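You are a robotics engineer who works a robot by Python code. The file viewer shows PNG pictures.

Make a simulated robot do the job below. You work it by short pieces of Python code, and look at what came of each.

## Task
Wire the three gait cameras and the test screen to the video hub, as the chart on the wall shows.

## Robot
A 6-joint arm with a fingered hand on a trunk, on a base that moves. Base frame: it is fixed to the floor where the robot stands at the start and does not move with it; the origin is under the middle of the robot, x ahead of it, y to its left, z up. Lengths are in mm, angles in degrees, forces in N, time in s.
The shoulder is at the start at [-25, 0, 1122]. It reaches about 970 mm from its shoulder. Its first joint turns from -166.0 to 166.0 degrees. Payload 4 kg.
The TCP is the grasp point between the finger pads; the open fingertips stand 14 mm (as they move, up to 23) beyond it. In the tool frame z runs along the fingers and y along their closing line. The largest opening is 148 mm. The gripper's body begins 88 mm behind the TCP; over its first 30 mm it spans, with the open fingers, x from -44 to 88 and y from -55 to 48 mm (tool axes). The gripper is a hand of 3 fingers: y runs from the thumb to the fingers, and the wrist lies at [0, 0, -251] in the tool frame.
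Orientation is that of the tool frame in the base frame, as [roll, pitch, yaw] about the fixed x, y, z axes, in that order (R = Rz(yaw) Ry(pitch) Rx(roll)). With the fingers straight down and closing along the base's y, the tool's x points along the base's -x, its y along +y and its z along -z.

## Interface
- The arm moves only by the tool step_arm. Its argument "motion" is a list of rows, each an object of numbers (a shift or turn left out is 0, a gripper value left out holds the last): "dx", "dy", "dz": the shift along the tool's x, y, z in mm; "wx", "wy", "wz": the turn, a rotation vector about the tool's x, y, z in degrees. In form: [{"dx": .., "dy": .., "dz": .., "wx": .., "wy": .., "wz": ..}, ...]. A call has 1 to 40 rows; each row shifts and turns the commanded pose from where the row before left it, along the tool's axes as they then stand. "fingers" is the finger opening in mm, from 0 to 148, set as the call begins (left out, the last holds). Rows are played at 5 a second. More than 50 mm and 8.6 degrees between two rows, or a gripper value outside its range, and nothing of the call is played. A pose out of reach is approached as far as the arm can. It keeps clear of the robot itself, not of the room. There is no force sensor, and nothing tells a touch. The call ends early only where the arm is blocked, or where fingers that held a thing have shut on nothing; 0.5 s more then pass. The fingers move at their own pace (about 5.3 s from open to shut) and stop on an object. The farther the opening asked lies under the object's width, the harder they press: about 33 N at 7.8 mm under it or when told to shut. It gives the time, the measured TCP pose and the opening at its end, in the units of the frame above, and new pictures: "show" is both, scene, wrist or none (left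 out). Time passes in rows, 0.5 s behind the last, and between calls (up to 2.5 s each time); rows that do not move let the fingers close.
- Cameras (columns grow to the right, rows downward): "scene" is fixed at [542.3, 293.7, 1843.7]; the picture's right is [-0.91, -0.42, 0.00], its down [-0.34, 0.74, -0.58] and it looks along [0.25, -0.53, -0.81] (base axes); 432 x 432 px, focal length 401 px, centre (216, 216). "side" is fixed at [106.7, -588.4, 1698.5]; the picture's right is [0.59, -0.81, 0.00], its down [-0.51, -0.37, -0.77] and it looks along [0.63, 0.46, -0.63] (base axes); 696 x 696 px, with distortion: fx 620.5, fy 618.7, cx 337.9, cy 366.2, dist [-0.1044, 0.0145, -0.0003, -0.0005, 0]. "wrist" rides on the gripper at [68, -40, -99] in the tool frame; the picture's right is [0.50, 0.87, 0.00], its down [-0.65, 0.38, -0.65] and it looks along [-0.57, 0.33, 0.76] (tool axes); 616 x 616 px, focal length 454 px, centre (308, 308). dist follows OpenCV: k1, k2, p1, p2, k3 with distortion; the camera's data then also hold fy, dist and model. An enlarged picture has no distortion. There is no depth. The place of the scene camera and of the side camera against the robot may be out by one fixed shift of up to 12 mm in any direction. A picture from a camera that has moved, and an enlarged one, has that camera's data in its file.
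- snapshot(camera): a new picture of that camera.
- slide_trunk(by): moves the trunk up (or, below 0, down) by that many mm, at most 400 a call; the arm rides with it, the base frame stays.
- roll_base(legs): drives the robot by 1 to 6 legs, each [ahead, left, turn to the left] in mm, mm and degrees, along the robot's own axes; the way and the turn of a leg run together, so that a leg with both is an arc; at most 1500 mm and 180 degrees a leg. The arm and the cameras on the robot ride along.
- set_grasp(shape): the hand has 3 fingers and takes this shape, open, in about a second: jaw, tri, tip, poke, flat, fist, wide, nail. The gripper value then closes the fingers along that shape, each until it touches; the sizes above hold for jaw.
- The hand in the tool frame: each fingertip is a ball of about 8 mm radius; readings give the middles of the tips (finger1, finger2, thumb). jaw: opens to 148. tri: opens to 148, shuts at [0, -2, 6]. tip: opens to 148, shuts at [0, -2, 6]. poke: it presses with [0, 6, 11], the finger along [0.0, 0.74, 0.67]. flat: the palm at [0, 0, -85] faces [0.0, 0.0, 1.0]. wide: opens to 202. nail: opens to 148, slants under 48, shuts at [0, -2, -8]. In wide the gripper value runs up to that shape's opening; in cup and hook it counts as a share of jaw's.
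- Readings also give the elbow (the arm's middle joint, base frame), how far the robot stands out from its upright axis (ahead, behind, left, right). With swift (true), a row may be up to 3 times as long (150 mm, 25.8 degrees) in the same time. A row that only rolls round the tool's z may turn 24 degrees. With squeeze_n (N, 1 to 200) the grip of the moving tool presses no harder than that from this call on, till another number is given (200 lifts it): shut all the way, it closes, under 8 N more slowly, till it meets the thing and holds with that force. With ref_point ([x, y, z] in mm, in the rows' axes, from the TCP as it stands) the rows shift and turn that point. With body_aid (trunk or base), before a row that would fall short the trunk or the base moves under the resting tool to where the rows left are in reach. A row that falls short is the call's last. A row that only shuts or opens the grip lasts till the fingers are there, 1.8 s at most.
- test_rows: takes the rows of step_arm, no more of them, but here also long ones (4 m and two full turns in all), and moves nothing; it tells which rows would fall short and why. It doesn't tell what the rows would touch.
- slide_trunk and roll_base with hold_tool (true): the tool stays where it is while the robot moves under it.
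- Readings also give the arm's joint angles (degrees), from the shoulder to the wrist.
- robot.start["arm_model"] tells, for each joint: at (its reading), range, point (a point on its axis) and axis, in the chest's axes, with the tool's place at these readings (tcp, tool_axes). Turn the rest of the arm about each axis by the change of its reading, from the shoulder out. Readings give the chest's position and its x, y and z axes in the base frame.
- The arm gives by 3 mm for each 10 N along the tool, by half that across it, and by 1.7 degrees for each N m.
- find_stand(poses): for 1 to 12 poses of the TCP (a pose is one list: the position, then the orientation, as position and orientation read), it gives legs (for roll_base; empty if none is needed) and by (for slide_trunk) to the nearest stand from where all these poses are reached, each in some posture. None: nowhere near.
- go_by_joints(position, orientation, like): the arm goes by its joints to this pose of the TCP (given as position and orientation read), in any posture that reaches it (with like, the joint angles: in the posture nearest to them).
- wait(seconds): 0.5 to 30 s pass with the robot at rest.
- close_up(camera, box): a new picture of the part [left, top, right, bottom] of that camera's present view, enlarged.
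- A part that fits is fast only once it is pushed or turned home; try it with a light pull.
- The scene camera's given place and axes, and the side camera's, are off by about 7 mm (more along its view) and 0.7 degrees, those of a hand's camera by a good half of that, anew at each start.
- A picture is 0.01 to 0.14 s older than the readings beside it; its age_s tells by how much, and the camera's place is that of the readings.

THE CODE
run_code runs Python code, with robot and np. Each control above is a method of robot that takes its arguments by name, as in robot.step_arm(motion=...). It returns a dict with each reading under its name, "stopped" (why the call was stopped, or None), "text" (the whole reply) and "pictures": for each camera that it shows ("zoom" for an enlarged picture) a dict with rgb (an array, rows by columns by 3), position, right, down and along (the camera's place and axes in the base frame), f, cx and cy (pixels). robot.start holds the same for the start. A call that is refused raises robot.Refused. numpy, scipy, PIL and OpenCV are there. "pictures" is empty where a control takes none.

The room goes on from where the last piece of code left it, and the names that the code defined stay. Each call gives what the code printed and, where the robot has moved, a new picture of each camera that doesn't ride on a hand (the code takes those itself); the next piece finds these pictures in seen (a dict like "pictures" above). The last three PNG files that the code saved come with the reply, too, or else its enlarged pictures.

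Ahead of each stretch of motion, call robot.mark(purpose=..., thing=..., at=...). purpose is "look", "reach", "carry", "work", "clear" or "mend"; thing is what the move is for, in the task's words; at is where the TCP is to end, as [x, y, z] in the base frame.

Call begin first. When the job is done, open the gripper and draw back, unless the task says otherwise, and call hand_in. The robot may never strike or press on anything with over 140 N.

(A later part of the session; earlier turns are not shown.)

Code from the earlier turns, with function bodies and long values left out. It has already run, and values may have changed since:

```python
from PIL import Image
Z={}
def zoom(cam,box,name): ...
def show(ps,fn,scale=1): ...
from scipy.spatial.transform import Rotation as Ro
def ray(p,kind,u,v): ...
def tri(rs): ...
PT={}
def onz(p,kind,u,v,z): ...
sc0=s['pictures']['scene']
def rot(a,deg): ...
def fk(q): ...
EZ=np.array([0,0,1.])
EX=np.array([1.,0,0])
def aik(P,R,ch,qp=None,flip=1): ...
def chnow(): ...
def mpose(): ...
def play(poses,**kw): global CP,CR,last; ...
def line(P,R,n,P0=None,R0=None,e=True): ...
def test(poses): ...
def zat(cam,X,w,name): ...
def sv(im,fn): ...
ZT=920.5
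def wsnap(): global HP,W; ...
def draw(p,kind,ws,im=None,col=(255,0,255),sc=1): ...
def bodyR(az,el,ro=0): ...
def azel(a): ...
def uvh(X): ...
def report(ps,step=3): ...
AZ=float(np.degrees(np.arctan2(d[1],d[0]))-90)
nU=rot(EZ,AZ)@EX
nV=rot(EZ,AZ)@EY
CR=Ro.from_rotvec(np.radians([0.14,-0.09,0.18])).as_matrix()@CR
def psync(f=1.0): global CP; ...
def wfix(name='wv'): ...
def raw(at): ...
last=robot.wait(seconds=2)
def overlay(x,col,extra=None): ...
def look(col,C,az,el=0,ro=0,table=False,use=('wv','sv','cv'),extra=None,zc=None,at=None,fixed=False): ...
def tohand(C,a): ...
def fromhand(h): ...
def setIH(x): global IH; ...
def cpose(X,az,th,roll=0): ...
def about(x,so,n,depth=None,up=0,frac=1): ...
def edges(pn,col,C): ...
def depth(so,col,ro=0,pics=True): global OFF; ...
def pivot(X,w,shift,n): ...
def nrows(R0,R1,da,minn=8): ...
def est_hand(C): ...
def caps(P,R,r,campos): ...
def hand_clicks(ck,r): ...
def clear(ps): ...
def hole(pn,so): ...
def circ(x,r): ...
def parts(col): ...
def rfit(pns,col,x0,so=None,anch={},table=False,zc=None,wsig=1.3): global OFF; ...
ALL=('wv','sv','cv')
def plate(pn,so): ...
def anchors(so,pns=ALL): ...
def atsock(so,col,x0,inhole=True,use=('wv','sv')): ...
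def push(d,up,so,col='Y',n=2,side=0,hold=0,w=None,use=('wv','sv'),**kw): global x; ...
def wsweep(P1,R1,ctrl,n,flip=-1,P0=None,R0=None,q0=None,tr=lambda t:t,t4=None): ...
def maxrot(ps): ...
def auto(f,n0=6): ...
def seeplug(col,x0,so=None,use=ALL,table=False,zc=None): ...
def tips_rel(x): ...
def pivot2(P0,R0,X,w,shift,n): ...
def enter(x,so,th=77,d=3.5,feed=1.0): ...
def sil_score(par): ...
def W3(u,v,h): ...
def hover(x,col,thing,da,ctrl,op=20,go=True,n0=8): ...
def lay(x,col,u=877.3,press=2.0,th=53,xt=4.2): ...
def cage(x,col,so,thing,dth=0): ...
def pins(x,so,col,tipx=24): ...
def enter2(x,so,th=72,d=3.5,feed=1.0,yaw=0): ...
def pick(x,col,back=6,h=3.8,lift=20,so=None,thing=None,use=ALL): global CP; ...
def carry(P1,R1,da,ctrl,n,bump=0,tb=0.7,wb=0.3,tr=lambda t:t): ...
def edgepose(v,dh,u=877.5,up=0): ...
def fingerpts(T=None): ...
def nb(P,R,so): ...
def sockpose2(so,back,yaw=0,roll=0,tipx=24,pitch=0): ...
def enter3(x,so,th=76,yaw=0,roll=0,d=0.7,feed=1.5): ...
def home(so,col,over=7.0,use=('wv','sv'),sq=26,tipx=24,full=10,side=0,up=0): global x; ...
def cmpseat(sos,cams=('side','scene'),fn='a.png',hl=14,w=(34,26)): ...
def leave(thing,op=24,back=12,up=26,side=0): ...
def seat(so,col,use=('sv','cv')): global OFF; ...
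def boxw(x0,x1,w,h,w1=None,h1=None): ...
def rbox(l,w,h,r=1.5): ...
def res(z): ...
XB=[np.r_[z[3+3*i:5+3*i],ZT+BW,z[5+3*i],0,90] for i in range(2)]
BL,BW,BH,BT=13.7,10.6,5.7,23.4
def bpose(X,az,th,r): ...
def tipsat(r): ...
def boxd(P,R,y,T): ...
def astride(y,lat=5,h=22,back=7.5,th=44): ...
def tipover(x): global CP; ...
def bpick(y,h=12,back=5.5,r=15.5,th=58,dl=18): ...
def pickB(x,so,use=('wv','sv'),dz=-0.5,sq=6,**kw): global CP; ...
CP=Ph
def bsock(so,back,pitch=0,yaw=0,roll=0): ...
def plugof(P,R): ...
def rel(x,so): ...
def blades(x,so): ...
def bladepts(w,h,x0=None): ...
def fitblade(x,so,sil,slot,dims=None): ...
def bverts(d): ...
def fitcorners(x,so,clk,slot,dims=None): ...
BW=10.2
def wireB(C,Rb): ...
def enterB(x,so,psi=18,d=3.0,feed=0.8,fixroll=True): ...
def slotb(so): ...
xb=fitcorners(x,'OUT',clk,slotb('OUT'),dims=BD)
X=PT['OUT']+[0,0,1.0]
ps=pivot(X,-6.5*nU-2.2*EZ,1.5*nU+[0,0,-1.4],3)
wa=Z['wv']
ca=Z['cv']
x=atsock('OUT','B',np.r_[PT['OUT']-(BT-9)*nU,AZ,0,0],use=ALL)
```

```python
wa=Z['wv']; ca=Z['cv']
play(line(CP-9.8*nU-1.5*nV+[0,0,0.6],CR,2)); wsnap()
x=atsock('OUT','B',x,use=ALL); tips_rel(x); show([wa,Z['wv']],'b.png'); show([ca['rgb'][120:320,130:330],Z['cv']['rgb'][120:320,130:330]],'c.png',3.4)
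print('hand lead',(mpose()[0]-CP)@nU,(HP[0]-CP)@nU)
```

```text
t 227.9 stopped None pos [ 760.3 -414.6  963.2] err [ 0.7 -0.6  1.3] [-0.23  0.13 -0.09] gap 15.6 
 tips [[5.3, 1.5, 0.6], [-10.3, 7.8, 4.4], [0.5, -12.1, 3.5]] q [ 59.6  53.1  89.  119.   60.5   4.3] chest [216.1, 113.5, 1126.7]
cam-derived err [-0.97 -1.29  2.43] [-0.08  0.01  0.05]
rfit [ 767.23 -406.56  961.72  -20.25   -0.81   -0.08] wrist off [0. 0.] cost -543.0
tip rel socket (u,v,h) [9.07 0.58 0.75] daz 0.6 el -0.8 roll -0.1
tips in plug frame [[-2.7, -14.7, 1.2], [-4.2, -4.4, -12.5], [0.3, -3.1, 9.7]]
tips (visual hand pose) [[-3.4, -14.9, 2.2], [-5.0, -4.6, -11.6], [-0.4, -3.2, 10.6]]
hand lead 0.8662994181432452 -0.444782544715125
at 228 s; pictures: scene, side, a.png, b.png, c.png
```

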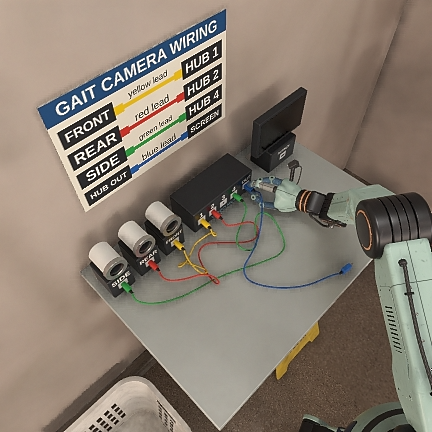

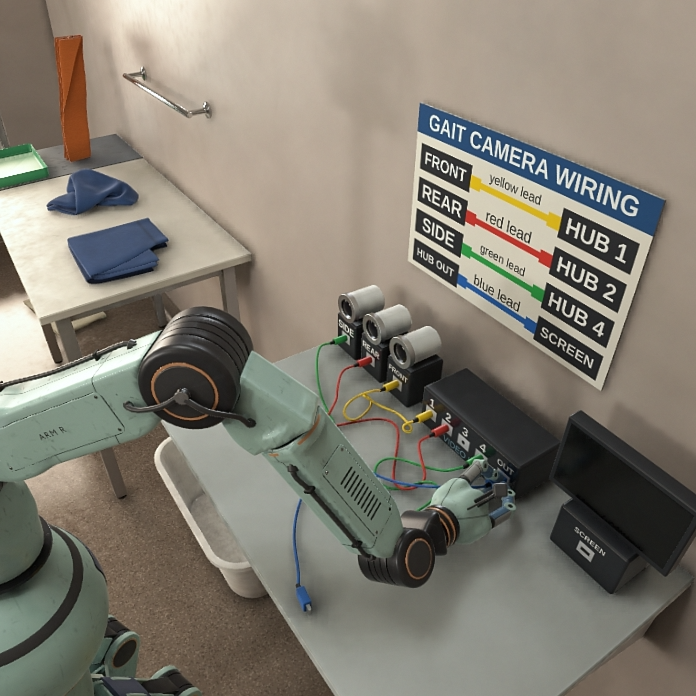

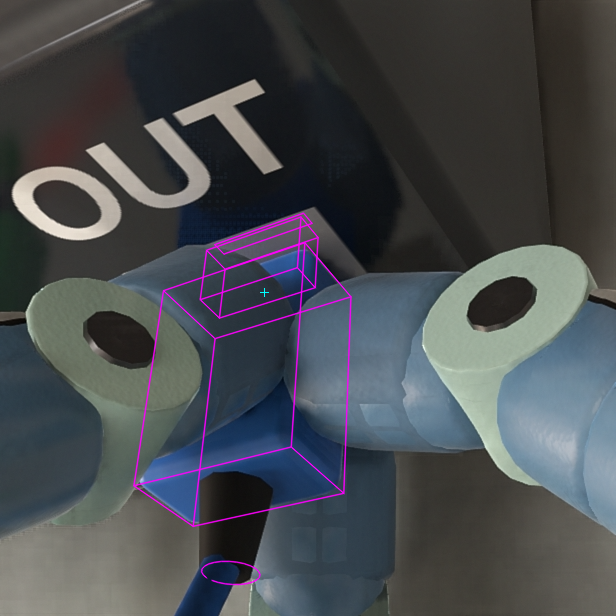

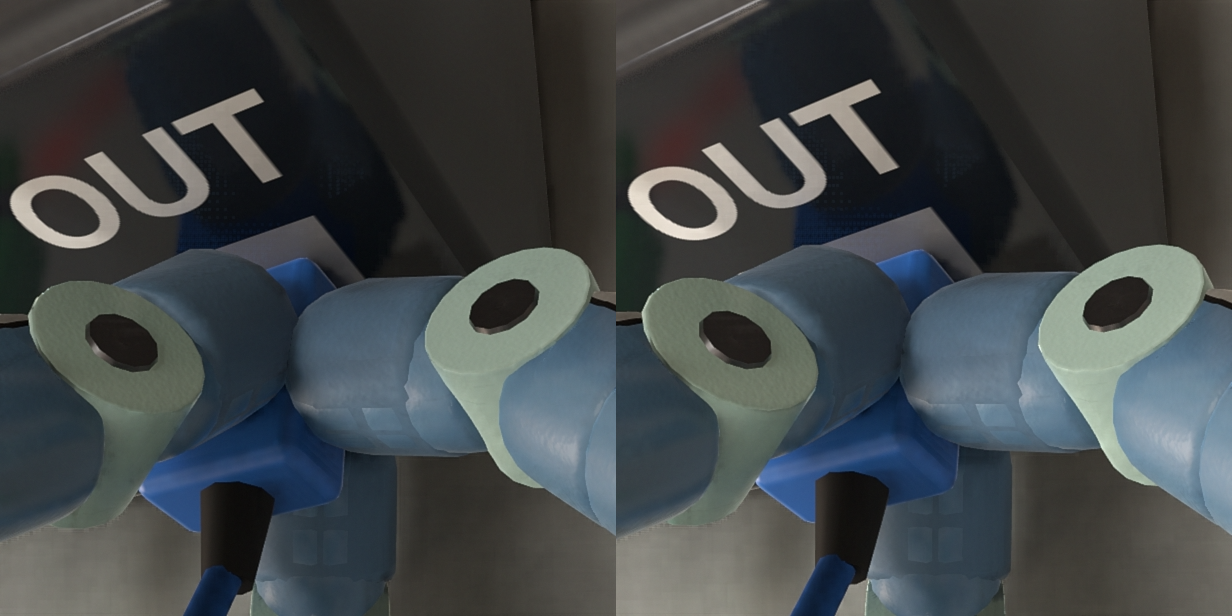

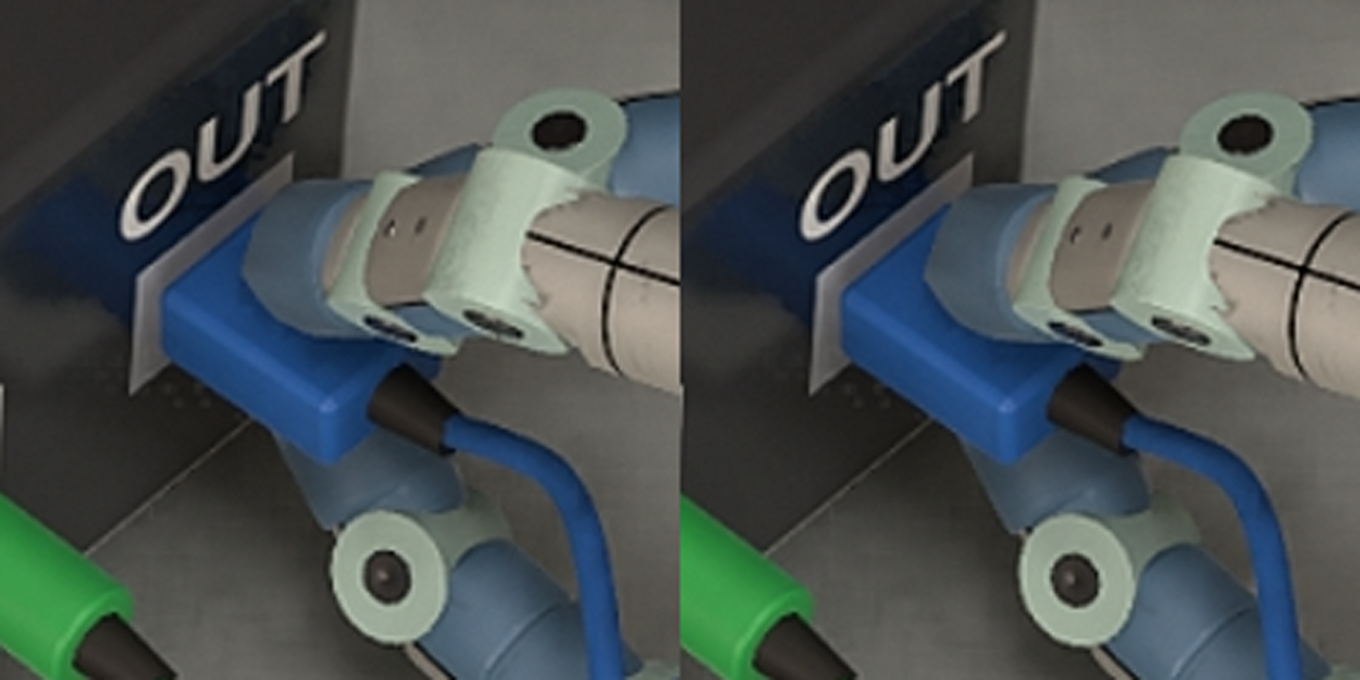

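```python
def leaveB(thing='blue lead plug'):
    pts=[(0,-1,1),(-1,-9,1.5),(-4,-24,2.5),(-9,-40,6),(-17,-50,16),(-28,-53,32),(-38,-53,46)]
    ps=[(CP,CR)]*2+[(CP+u*nU+v*nV+[0,0,h],CR) for u,v,h in pts]; report(ps); c=clear(ps)
    if not test(ps) or c<3: return
    robot.mark(purpose='clear',thing=thing,at=[float(v) for v in ps[-1][0]])
    play(ps,fingers=22); wsnap()
leaveB()
zat('side',PT['OUT']-15*nU,80,'t1'); zat('scene',PT['OUT']-15*nU,60,'t2'); show([Z['t1'],Z['t2']],'a.png')
seat('H4','G')
zoom('scene',[232,232,432,432],'t3'); zoom('side',[0,440,256,696],'t4'); show([Z['t3'],Z['t4']],'b.png')
```

```text
0 tcp [ 857. -116.   41.] wrist [ 620. -163.  107.] [ 60.  53.  89. 119.  61.   4.] 
3 tcp [ 856. -125.   43.] wrist [ 619. -172.  109.] [ 60.  54.  88. 118.  61.   5.] 
6 tcp [ 840. -166.   57.] wrist [ 603. -213.  123.] [ 65.  54.  84. 112.  62.  10.] 
8 tcp [ 819. -169.   87.] wrist [ 582. -216.  153.] [ 67.  50.  88. 111.  63.  11.] 
max joint step 2.3 max row 19.6 0.0
clearance (14, 0, (0, -36, -10)) body (58, 0, (0, 0, -105))
every row is in reach
fingertips at the last pose, as now bent (base frame): [[705.0, -456.0, 1009.0], [706.0, -445.0, 996.0], [712.0, -446.0, 1018.0]]
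t 230.6 stopped None pos [ 704.  -449.8 1007.5] err [-1.2  0.2 -0.4] [-0.13  0.13 -0.29] gap 22.7 
 tips [[16.0, 9.0, 6.0], [-15.8, 8.8, 7.0], [0.3, -18.8, 6.2]] q [ 66.7  49.3  88.9 110.8  62.7  10.4] chest [215.8, 113.3, 1126.7]
cam-derived err [-1.38  0.71 -0.76] [-0.13  0.2  -0.15]
rfit [ 785.   -359.88  960.92  -20.58    0.18    0.  ] wrist off [0. 0.] cost -754.2
H4 tip rel socket (u,v,h) [9.59 0.23 0.31] daz 0.3 el 0.2 roll 0.0
at 231 s; pictures: scene, side, a.png, b.png
```

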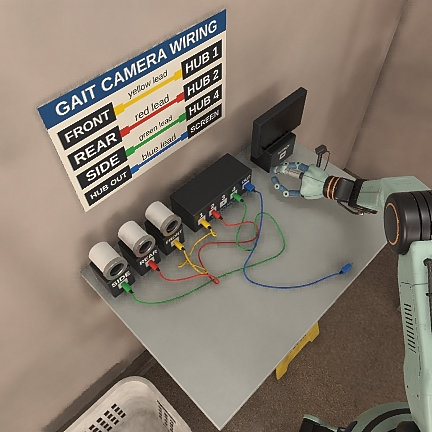

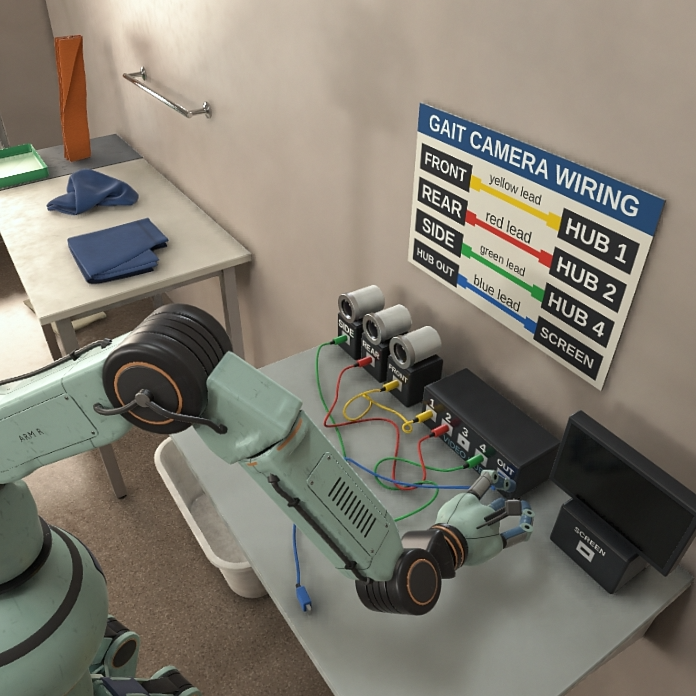

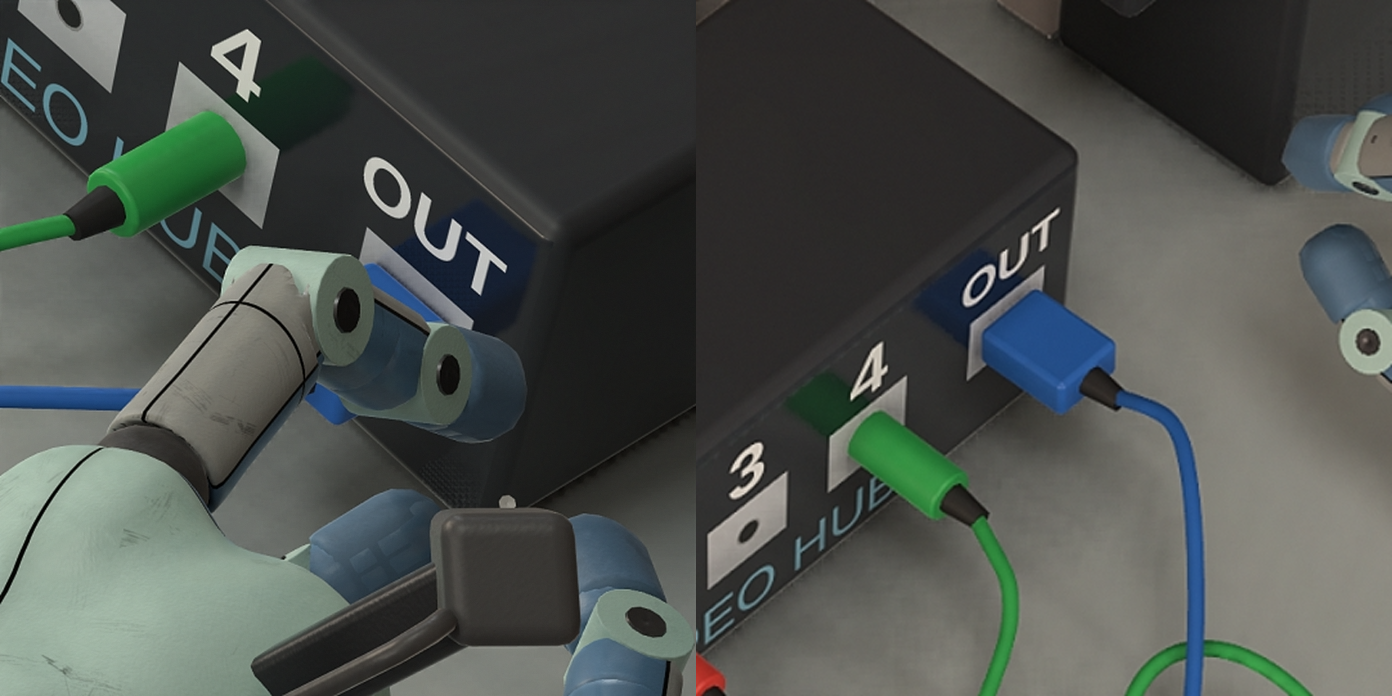

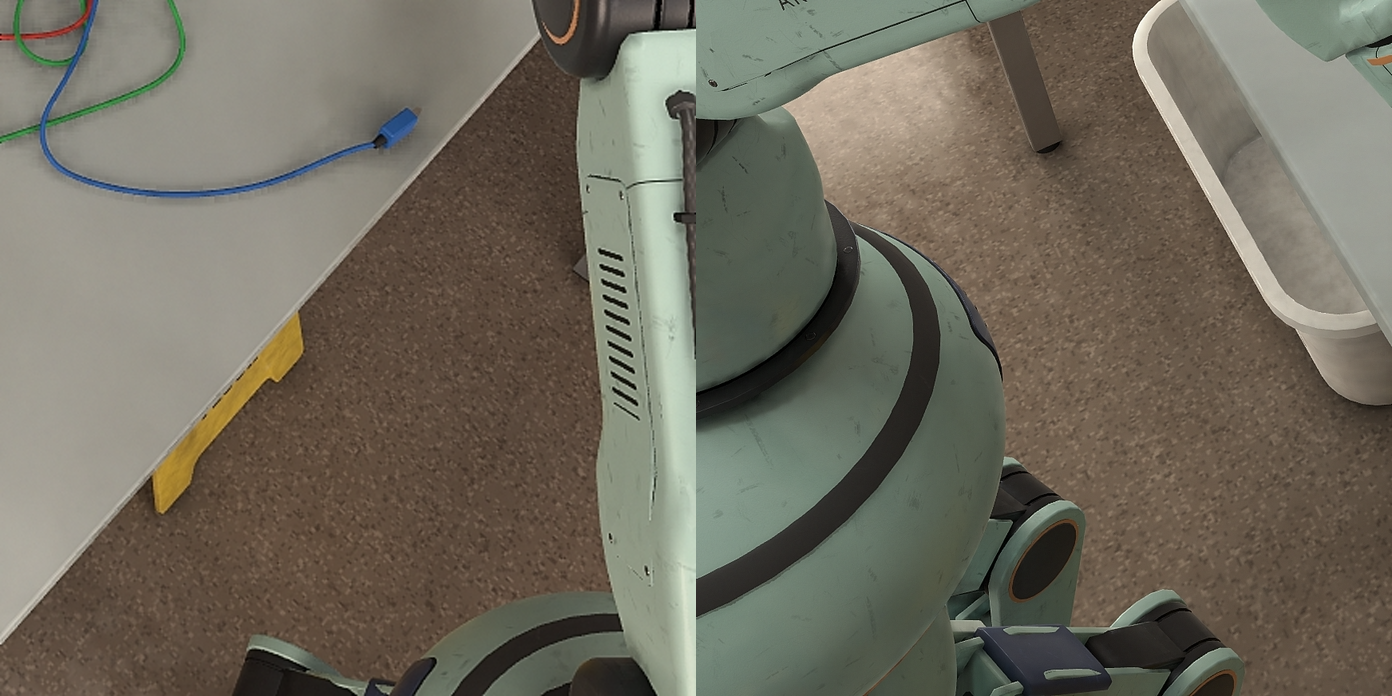

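```python
p=Z['t3']
for nm,uv in (('sign L',(160,513)),('sign R',(303,352)),('rack',(573,270))): X=onz(p,'scene',*uv,0); print(nm,X.round(0),uvh(X).round(0))
print(last['text'])
raw(XB[1][:3]); y=rfit(('sv','cv'),'B',np.r_[XB[1][:2],ZT+BW,-122,0,90],table=True,zc=ZT+BW); print(uvh(y[:3])); overlay(y,'B')
b0=np.r_[last['robot x, y, heading'][:2],0]
for dv in (0,-100,-150,-200):
    ch=(chnow()[0]+dv*nV,chnow()[1]); f=lambda P,R,fl:(lambda q:None if q is None else q.round(0))(aik(P,R,ch,flip=fl))
    P1,R1=bsock('SCR',0,-5)
    print(dv,'pick',f(*bpick(y,th=60,dl=22),-1),'scr',f(P1,R1,1),f(PT['SCR']-20*nU-9*nV,CR,1))
sv(sc0['rgb'],'a.png')
```

```text
sign L [283.  71.   0.] [ 239.  167. -920.]
sign R [ 104. -307.    0.] [ 206. -250. -920.]
rack [-375. -697.   -0.] [-102. -785. -921.]
clock: 230.6
position: [704.0, -449.8, 1007.5]
orientation: [-107.5, -28.7, -91.4]
finger_gap: 22.7
shape: jaw
fingertips: [[16.0, 9.0, 6.0], [-15.8, 8.8, 7.0], [0.3, -18.8, 6.2]]
joint angles: [66.7, 49.3, 0.0, 88.9, 110.8, 62.7, 10.4]
elbow: [393.9, -170.7, 1318.8]
joints allow a turn about the tool's z of: [160.0, -180.0]
trunk travel left (down, up): [-272.0, 45.0]
robot x, y, heading: [273.4, 113.3, -0.1]
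stands out: [456.0, 280.0, 363.0, 618.0]
chest position: [215.8, 113.3, 1126.7]
chest axes: [[0.9907, 0.0, -0.1358], [0.0, 1.0, 0.0001], [0.1358, -0.0001, 0.9907]]
rfit [ 447.13 -277.85  930.51 -119.8     0.01   90.83] wrist off [0. 0.] cost -806.2
[ 516.80746278 -100.1906021    10.01374975]
tips in plug frame [[36.3, 71.3, -322.3], [11.4, 56.2, -309.6], [9.1, 87.1, -317.3]]
0 pick [ 33.  36. 114. 121. -66.  35.] scr None [71. 71. 50. 99. 62. 29.]
-100 pick [ 21.  35. 116. 131. -70.  39.] scr [68. 71. 50. 91. 77. 34.] [ 64.  59.  77. 111.  61.  12.]
-150 pick [ 14.  35. 116. 136. -73.  41.] scr [65. 64. 65. 95. 75. 26.] [ 61.  55.  86. 117.  61.   6.]
-200 pick [  8.  35. 114. 141. -76.  42.] scr [62. 59. 76. 99. 74. 19.] [ 57.  51.  94. 123.  61.   0.]
at 231 s; pictures: b.png, c.png, a.png
```

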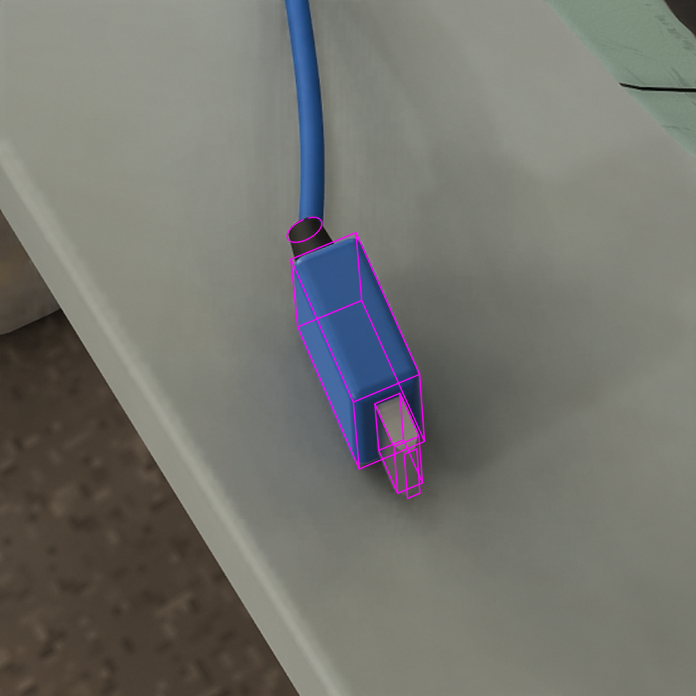

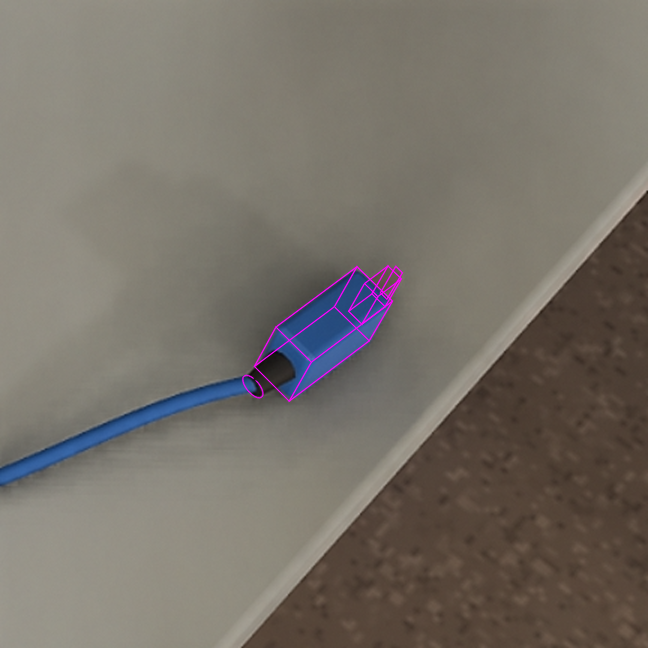

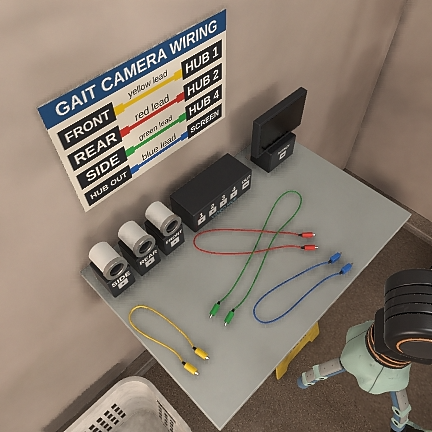

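```python
p=Z['t3']; s=p['rgb'].shape[0]/696
for nm,uv in (('sign L',(160,513)),('sign R',(303,352)),('rack',(573,270))): X=onz(p,'scene',uv[0]*s,uv[1]*s,0); print(nm,X.round(0),uvh(X).round(0))
print(tri([ray(p,'scene',262*s,637*s),ray(Z['t4'],'side',1010-696,460)]))
print(robot.start['text'][:900])
zoom('scene',[330,230,432,332],'t1'); show([Z['t1']],'a.png',1.5)
```

```text
sign L [ 494. -202.    0.] [ 533.  -13. -920.]
sign R [ 386. -476.    0.] [ 531. -307. -920.]
rack [  76. -742.    0.] [ 336. -666. -920.]
(array([366.13577539,  54.06114695, 685.39343245]), [47.52, 47.52])
clock: 0.0
position: [416.2, 69.5, 1202.9]
orientation: [179.9, 0.0, -180.0]
finger_gap: 147.8
shape: jaw
fingertips: [[71.4, 41.5, 6.3], [-71.7, 41.6, 6.0], [0.6, -82.5, 6.5]]
joint angles: [-10.1, 2.0, 0.0, 91.7, -1.4, 78.6, -79.8]
elbow: [74.9, 8.9, 1485.5]
trunk travel left (down, up): [-272.0, 45.0]
robot x, y, heading: [1.8, -1.2, -0.1]
stands out: [499.0, 280.0, 363.0, 260.0]
chest position: [-55.7, -0.7, 1125.6]
chest axes: [[0.9907, 0.0, -0.1358], [0.0, 1.0, 0.0], [0.1358, 0.0, 0.9907]]
at 231 s; pictures: a.png
```

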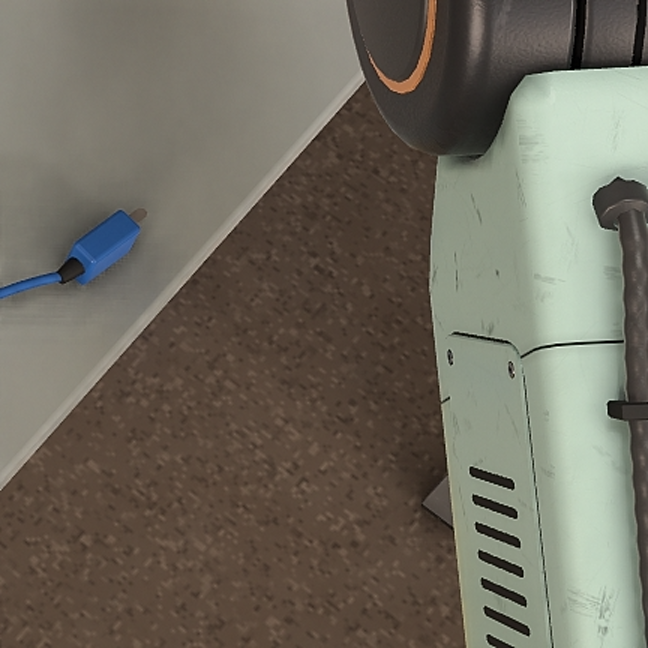

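```python
ps_=zoom('scene',[182,182,432,432],'t1'); pz=zoom('side',[0,346,350,696],'t2'); ims=[]
t=np.linspace(0,2*np.pi,100)
for p,k,sc in ((ps_,'scene',696/432),(pz,'side',1)):
    im=None
    for z,col in ((0,(255,0,255)),(200,(0,255,255))):
        rect=np.vstack([np.linspace(a,b,20) for a,b in (((280,260),(280,-260)),((280,-260),(-280,-260)))])
        im=draw(p,k,[np.c_[b0[:2]+rect,np.full(len(rect),z)],np.c_[b0[0]+260*np.cos(t),b0[1]+260*np.sin(t),np.full(100,z)]],im=im,col=col,sc=sc)
    ims.append(im)
sv(np.hstack([i[:696,:696] for i in ims]),'a.png')
show([robot.start['pictures'][k] for k in robot.start['pictures']],'b.png')
```

```text
at 231 s; pictures: a.png
```

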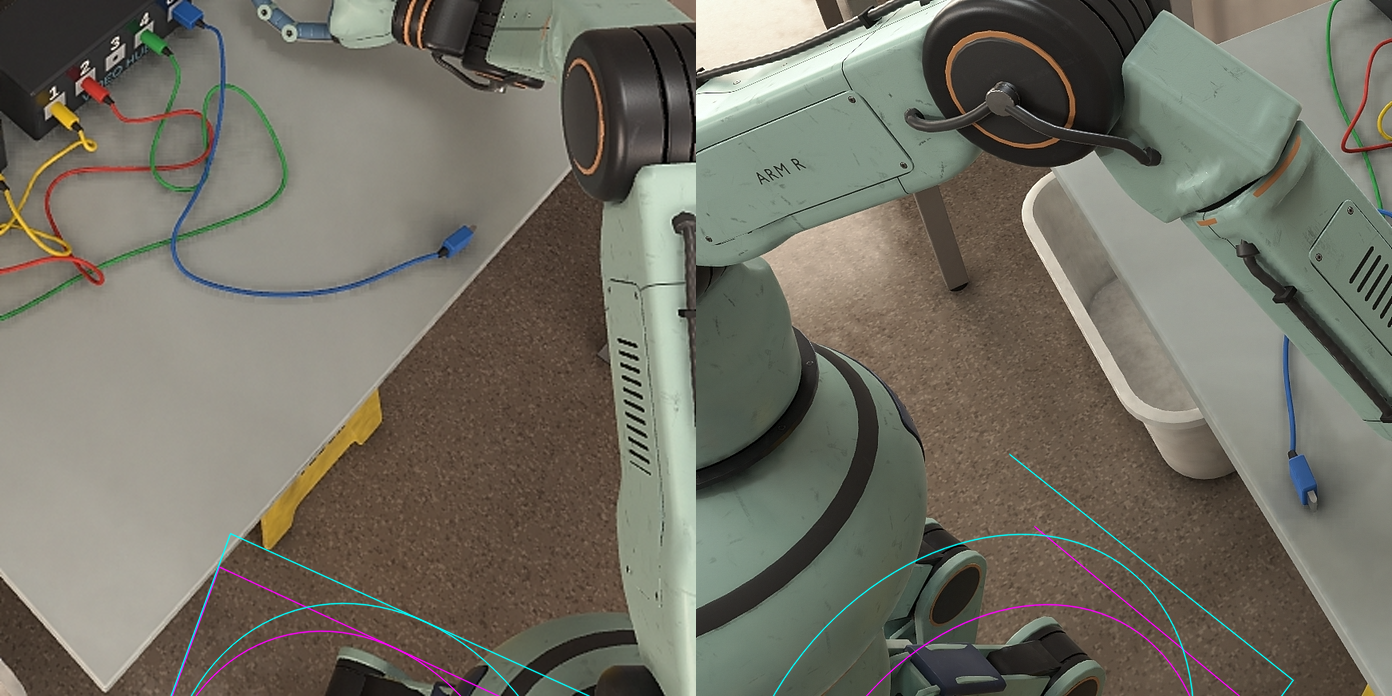

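```python
robot.mark(purpose='reach',thing='blue lead plug',at=[float(v) for v in bpick(y)[0]])
d=-160*nV-5*nU
last=robot.roll_base(legs=[[float(d[0]),float(d[1]),0]],hold_tool=True); print(last['text'])
wsnap(); P,R=mpose(); print((P-CP).round(1),np.degrees(Ro.from_matrix(R@CR.T).as_rotvec()).round(2))
```

```text
clock: 234.5
position: [705.6, -447.7, 1007.7]
orientation: [-107.5, -28.7, -91.2]
finger_gap: 22.8
shape: jaw
fingertips: [[16.0, 9.0, 6.0], [-15.8, 8.8, 7.0], [0.3, -18.8, 6.2]]
joint angles: [52.6, 38.4, 0.0, 111.1, 129.6, 61.2, -5.3]
elbow: [381.8, -244.0, 1367.4]
trunk travel left (down, up): [-272.0, 45.0]
robot x, y, heading: [210.3, -31.1, -0.1]
stands out: [518.0, 280.0, 363.0, 470.0]
chest position: [155.1, -32.8, 1126.3]
chest axes: [[0.9907, 0.0007, -0.1357], [-0.0007, 1.0, 0.0001], [0.1357, 0.0, 0.9907]]
cam-derived err [-0.54  1.88  1.41] [-0.06  0.1  -0.11]
[ 0.4  2.3 -0.2] [-0.13  0.13 -0.09]
at 235 s; pictures: scene, side
```

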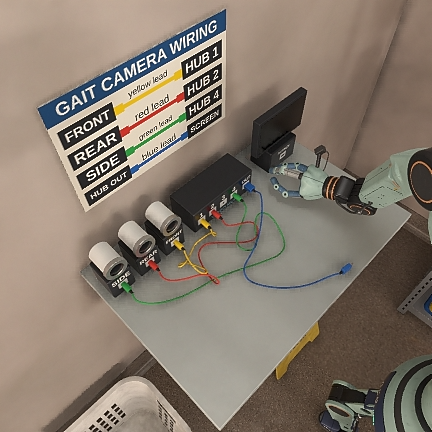

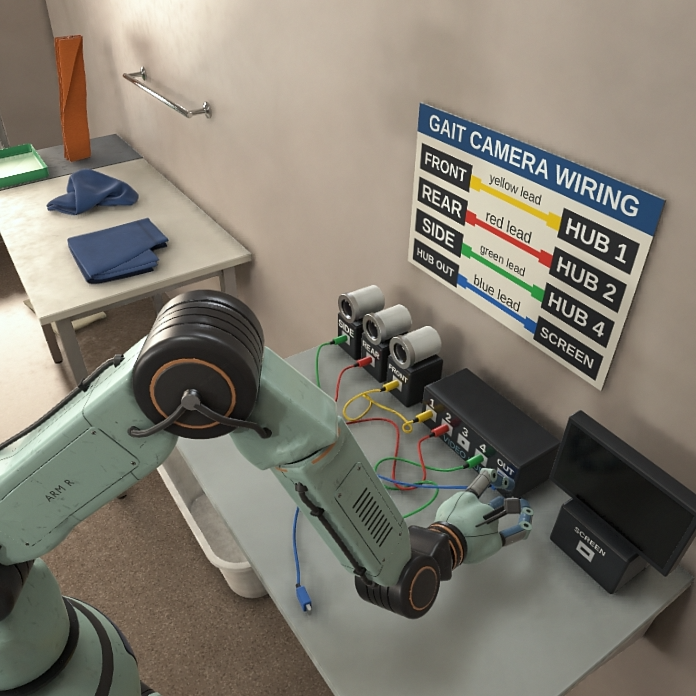

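```python
CP=0.5*(mpose()[0]+HP[0]); KW=dict(back=6.3,th=60,dl=21)
P1,R1=bpick(y,h=23,r=21,**KW)
ps=auto(lambda n: wsweep(P1,R1,[W3(740,-170,125),P1+[0,0,75]+20*nU],n,flip=-1),18); report(ps); c=clear(ps)
print([nb(P,R,'H4')[1] for P,R in ps]); print([boxd(P,R,y,tipsat(21)).min() for P,R in ps[-5:]])
if test(ps) and c>8 and min(boxd(P,R,y,tipsat(21)).min() for P,R in ps)>1.5:
    play(ps,fingers=26); wsnap(); x=seeplug('B',y,use=('wv','sv'),table=True,zc=ZT+BW); tips_rel(x)
```

```text
0 tcp [ 811. -167.   91.] wrist [ 576. -206.  171.] [ 52.  36. 113. 130.  57.  -4.] 
3 tcp [ 768. -162.  103.] wrist [ 554. -163.  234.] [ 50.  23. 121. 130.  38.   3.] 
6 tcp [ 699. -147.  107.] wrist [ 533. -101.  290.] [ 44.  11. 128. 132.  12.  11.] 
9 tcp [ 621. -124.   99.] wrist [527. -34. 314.] [ 34.   4. 131. 133. -16.  20.] 
12 tcp [ 558. -104.   78.] wrist [554.  29. 290.] [ 23.   9. 129. 134. -43.  29.] 
15 tcp [525. -95.  51.] wrist [602.  78. 215.] [ 15.  23. 121. 136. -65.  36.] 
17 tcp [518. -94.  35.] wrist [626.  94. 161.] [ 13.  33. 116. 136. -75.  40.] 
max joint step 9.4 max row 27.7 8.1
clearance (60, 0, (31, 17, -10)) body (110, 0, (0, 0, -105))
[np.float64(55.5), np.float64(62.7), np.float64(68.1), np.float64(73.4), np.float64(78.0), np.float64(81.4), np.float64(82.1), np.float64(81.2), np.float64(78.9), np.float64(74.9), np.float64(69.5), np.float64(62.7), np.float64(54.9), np.float64(46.5), np.float64(37.8), np.float64(29.3), np.float64(21.4), np.float64(14.8)]
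[np.float64(26.8), np.float64(17.6), np.float64(9.3), np.float64(4.2), np.float64(3.0)]
every row is in reach
fingertips at the last pose, as now bent (base frame): [[440.0, -281.0, 968.0], [441.0, -259.0, 944.0], [461.0, -284.0, 944.0]]
t 238.6 stopped None pos [ 450.8 -272.6  955.8] err [ 0.6 -0.2  0.2] [-0.11  0.14 -0.16] gap 26.6 
 tips [[17.3, 10.4, 6.4], [-17.9, 10.5, 5.9], [0.3, -21.4, 5.4]] q [ 13.2  32.9 115.6 136.2 -75.   39.6] chest [155.1, -32.9, 1126.3]
cam-derived err [0.85 0.15 2.13] [-0.1   0.2  -0.03]
rfit [ 446.98 -278.1   930.7  -119.64    0.03   90.39] wrist off [-0.1 -0.5] cost -406.5
tips in plug frame [[7.9, 39.2, 5.7], [-13.1, 13.2, 16.7], [-0.3, 13.0, -17.7]]
tips (visual hand pose) [[7.3, 40.4, 6.0], [-13.7, 14.4, 17.0], [-0.9, 14.2, -17.4]]
at 239 s; pictures: scene, side, a.png, b.png, c.png
```

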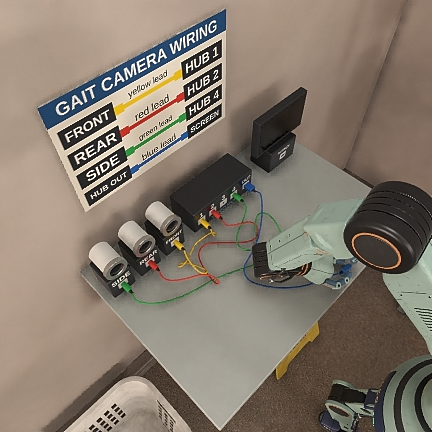

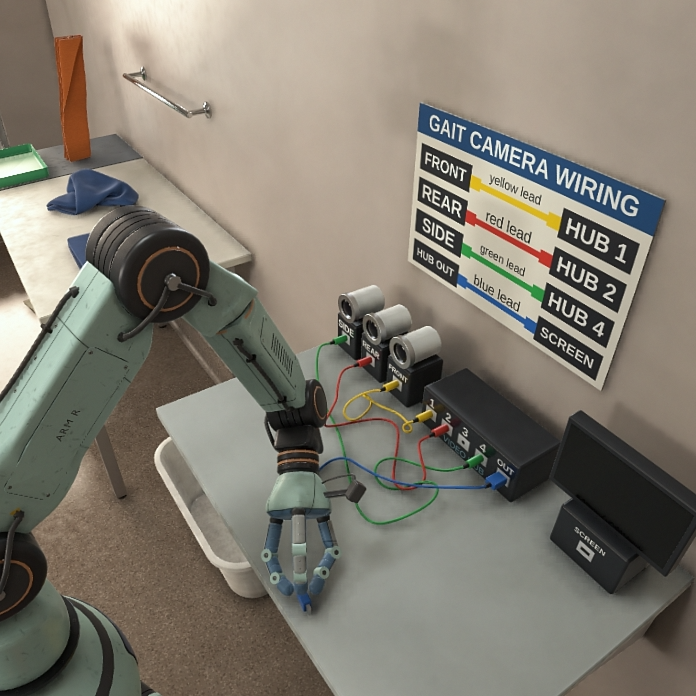

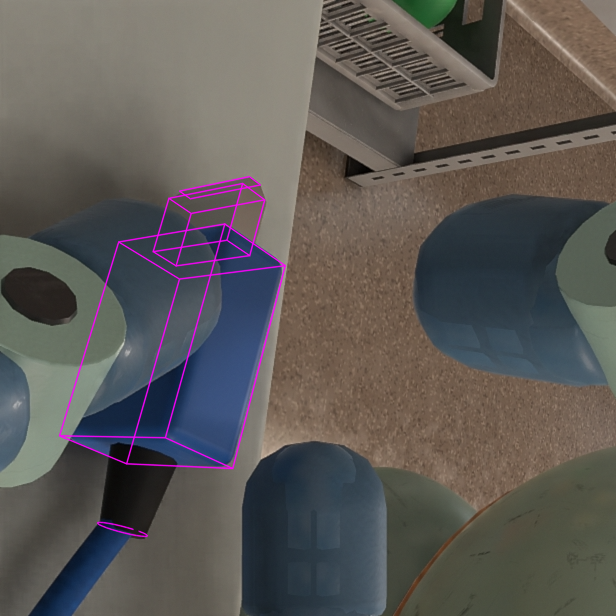

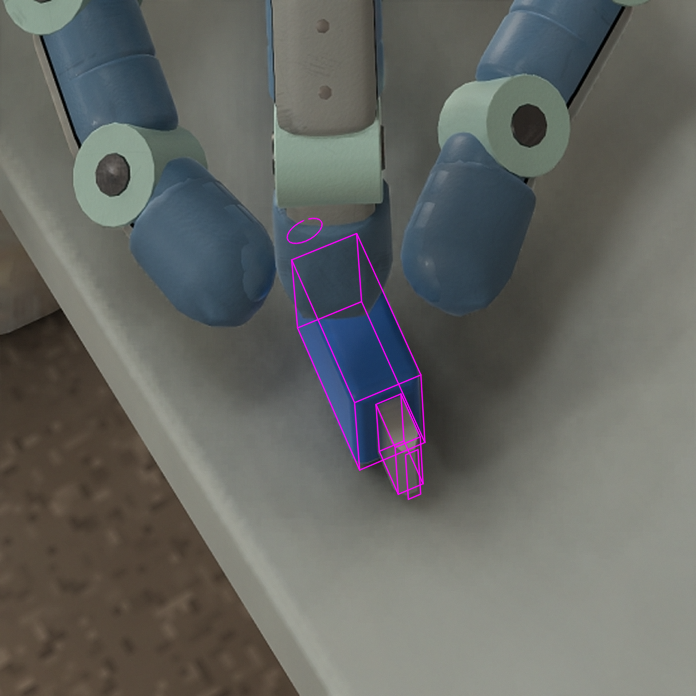

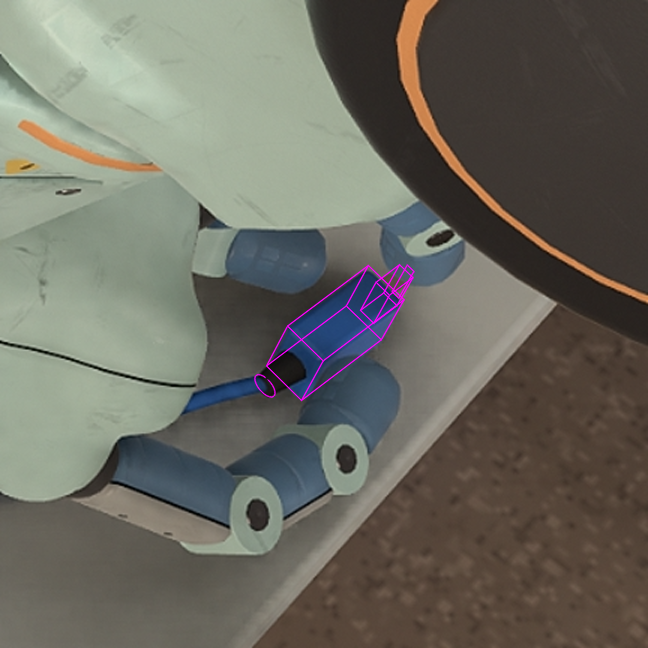

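```python
x=pickB(x,'SCR',use=ALL,dz=0,h=11.8,**KW)
```

```text
t 239.4 stopped None pos [ 452.  -272.3  941.2] err [ 0.9 -0.5 -0.8] [-0.01  0.14 -0.22] gap 26.9 
 tips [[17.3, 10.4, 6.4], [-17.9, 10.5, 5.9], [0.3, -21.4, 5.4]] q [ 13.   35.1 115.1 136.  -73.9  40.8] chest [155.2, -32.8, 1126.3]
t 240.7 stopped None pos [ 452.  -272.3  941.3] err [ 0.9 -0.5 -0.7] [-0.01  0.07 -0.24] gap 13.5 
 tips [[9.8, 5.8, 4.4], [-12.2, 8.1, 4.7], [-0.7, -14.0, 6.4]] q [ 13.   35.  115.1 136.  -73.8  40.8] chest [155.1, -32.8, 1126.3]
t 241.7 stopped None pos [ 451.9 -271.2  962.8] err [ 0.8  0.6 -1.2] [-0.01  0.07 -0.24] gap 12.9 
 tips [[9.2, 5.6, 3.9], [-11.6, 6.8, 4.5], [-0.7, -14.0, 6.4]] q [ 13.1  32.  115.7 136.4 -75.5  38.9] chest [155.1, -32.8, 1126.3]
cam-derived err [-0.28  0.39 -1.2 ] [-0.07  0.01 -0.16]
rfit [ 443.83 -276.76  952.16 -135.53   -2.91   89.33] wrist off [ 0.4 -0.4] cost -618.8
tips in plug frame [[-1.0, 19.2, -0.3], [-9.3, 3.3, 10.2], [-6.0, 1.9, -13.1]]
tips (visual hand pose) [[-1.7, 18.0, -0.2], [-10.1, 2.1, 10.3], [-6.8, 0.7, -13.0]]
at 242 s; pictures: scene, side, b.png, c.png, a.png
```

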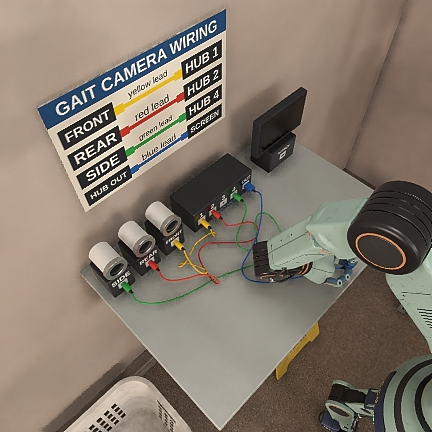

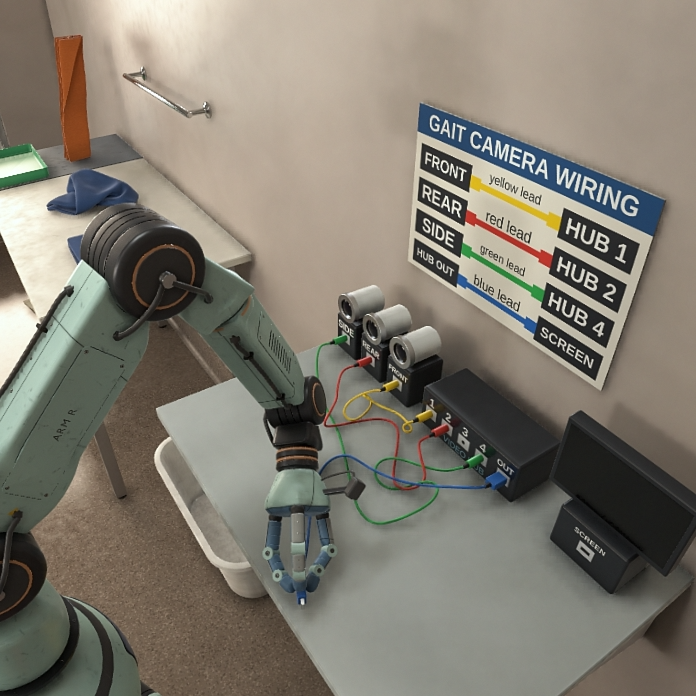

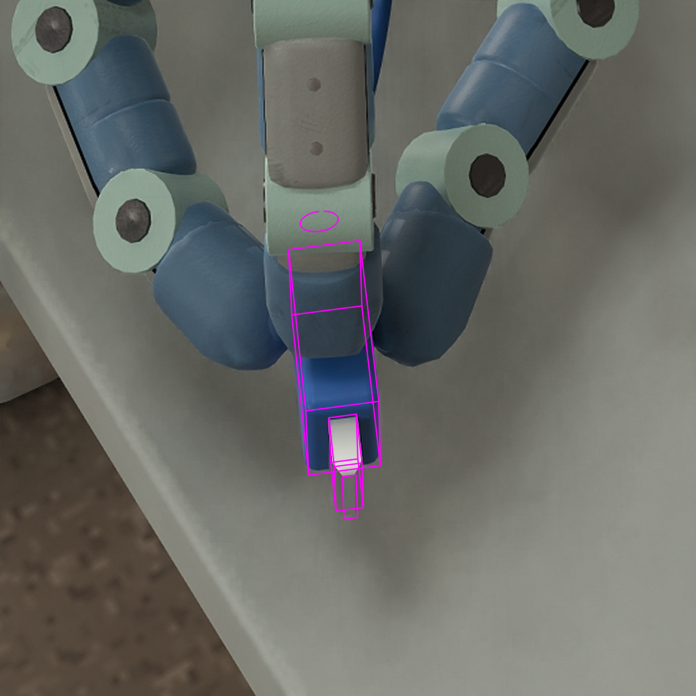

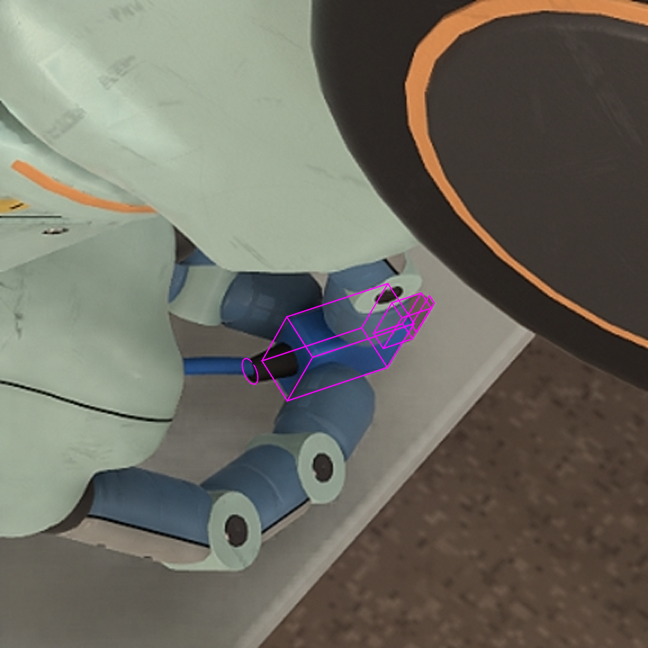

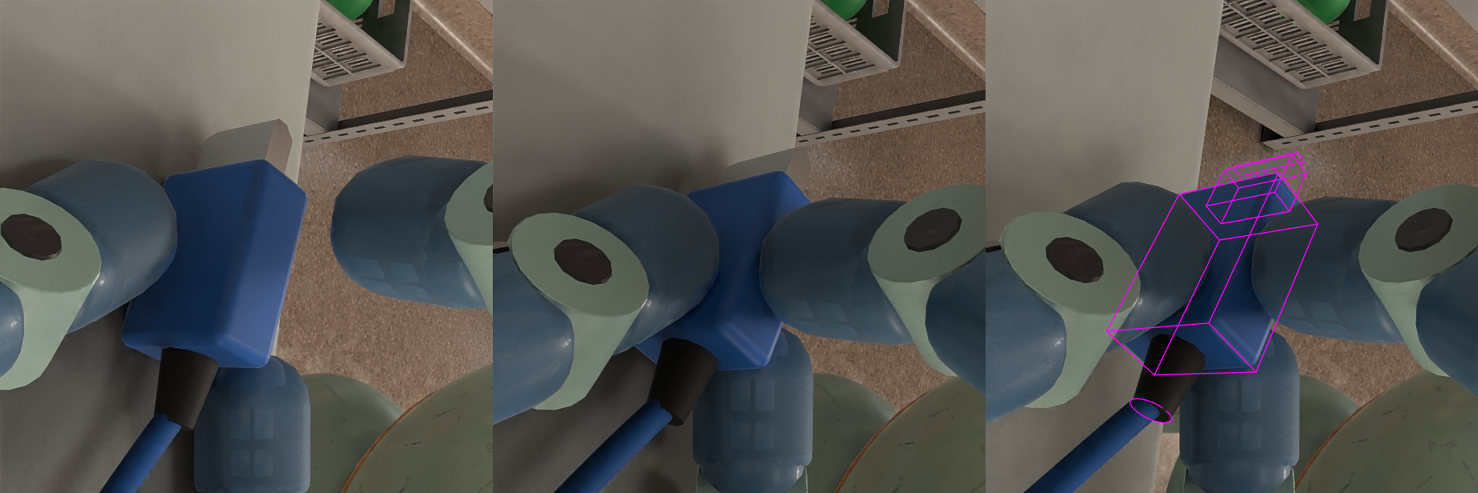

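```python
Ph=est_hand(x[:3]); IHB=(CR.T@(x[:3]-Ph),CR.T@bodyR(*x[3:6])@rot(EX,180)); CP=Ph; IH=(IHB[0],IHB[1][:,0])
P1,R1=bsock('SCR',6,-10); print(np.round(azel(R1[:,2])),nb(P1,R1,'H4')[1])
ps=auto(lambda n: wsweep(P1,R1,[W3(545,-215,105),W3(735,-300,95)],n,flip=1),18); report(ps); c=clear(ps)
for P,R in ps[::2]+ps[-1:]: print(plugof(P,R)[3:].round(0),nb(P,R,'H4')[1],end=' | ')
if test(ps) and c>8:
    play(ps); wsnap(); x=atsock('SCR','B',plugof(CP,CR),inhole=False,use=ALL); tips_rel(x); sv(np.array(Image.open('a.png')),'b.png'); blades(x,'SCR')
```

```text
[  7. -13.] 14.3
0 tcp [ 522. -104.   48.] wrist [617.  79. 191.] [ 15.  28. 118. 135. -71.  39.] 
3 tcp [ 546. -153.   69.] wrist [576.   4. 263.] [ 26.  15. 126. 130. -49.  36.] 
6 tcp [ 600. -208.   84.] wrist [541. -84. 294.] [ 41.  10. 128. 123. -22.  33.] 
9 tcp [ 676. -253.   85.] wrist [ 534. -180.  278.] [ 54.  17. 122. 115.   9.  30.] 
12 tcp [ 755. -279.   74.] wrist [ 552. -279.  223.] [ 62.  33. 108. 108.  39.  26.] 
15 tcp [ 814. -286.   58.] wrist [ 592. -362.  147.] [ 65.  50.  88. 102.  62.  24.] 
17 tcp [ 838. -284.   48.] wrist [ 622. -398.  104.] [65. 61. 73. 99. 73. 22.] 
max joint step 10.3 max row 30.1 8.3
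clearance (21, 17, (31, 17, -10)) body (69, 17, (0, 0, -105))
[-135.   -7.  -88.] 30.3 | [-130.  -18.  -80.] 43.3 | [-122.  -28.  -68.] 55.2 | [-109.  -34.  -53.] 63.5 | [-91. -37. -38.] 66.0 | [-72. -36. -24.] 62.6 | [-54. -31. -11.] 52.4 | [-38. -23.  -3.] 38.5 | [-25. -14.   0.] 22.5 | [-21. -10.  -0.] 14.3 | every row is in reach
fingertips at the last pose, as now bent (base frame): [[686.0, -575.0, 965.0], [683.0, -556.0, 956.0], [690.0, -558.0, 980.0]]
t 245.7 stopped None pos [ 682.5 -564.3  969.5] err [ 1.1 -0.4  1. ] [ 0.02  0.21 -0.15] gap 14.7 
 tips [[9.9, 4.7, 4.5], [-12.8, 6.9, 5.2], [0.6, -14.1, 4.7]] q [64.7 60.4 73.4 99.  72.7 22.8] chest [155.0, -32.8, 1126.3]
cam-derived err [0.1  0.2  1.15] [ 0.04  0.29 -0.23]
rfit [ 692.65 -558.11  967.79  -19.79   -7.3     2.57] wrist off [0. 0.] cost -623.0
tip rel socket (u,v,h) [-6.98 -0.4   4.42] daz 1.1 el -7.3 roll 2.6
tips in plug frame [[0.2, -17.1, -0.1], [-9.0, -0.4, -12.6], [-5.6, -1.0, 12.1]]
tips (visual hand pose) [[-0.2, -16.4, 0.7], [-9.4, 0.3, -11.8], [-6.0, -0.4, 12.8]]
at 246 s; pictures: scene, side, c.png, b.png, a.png
```

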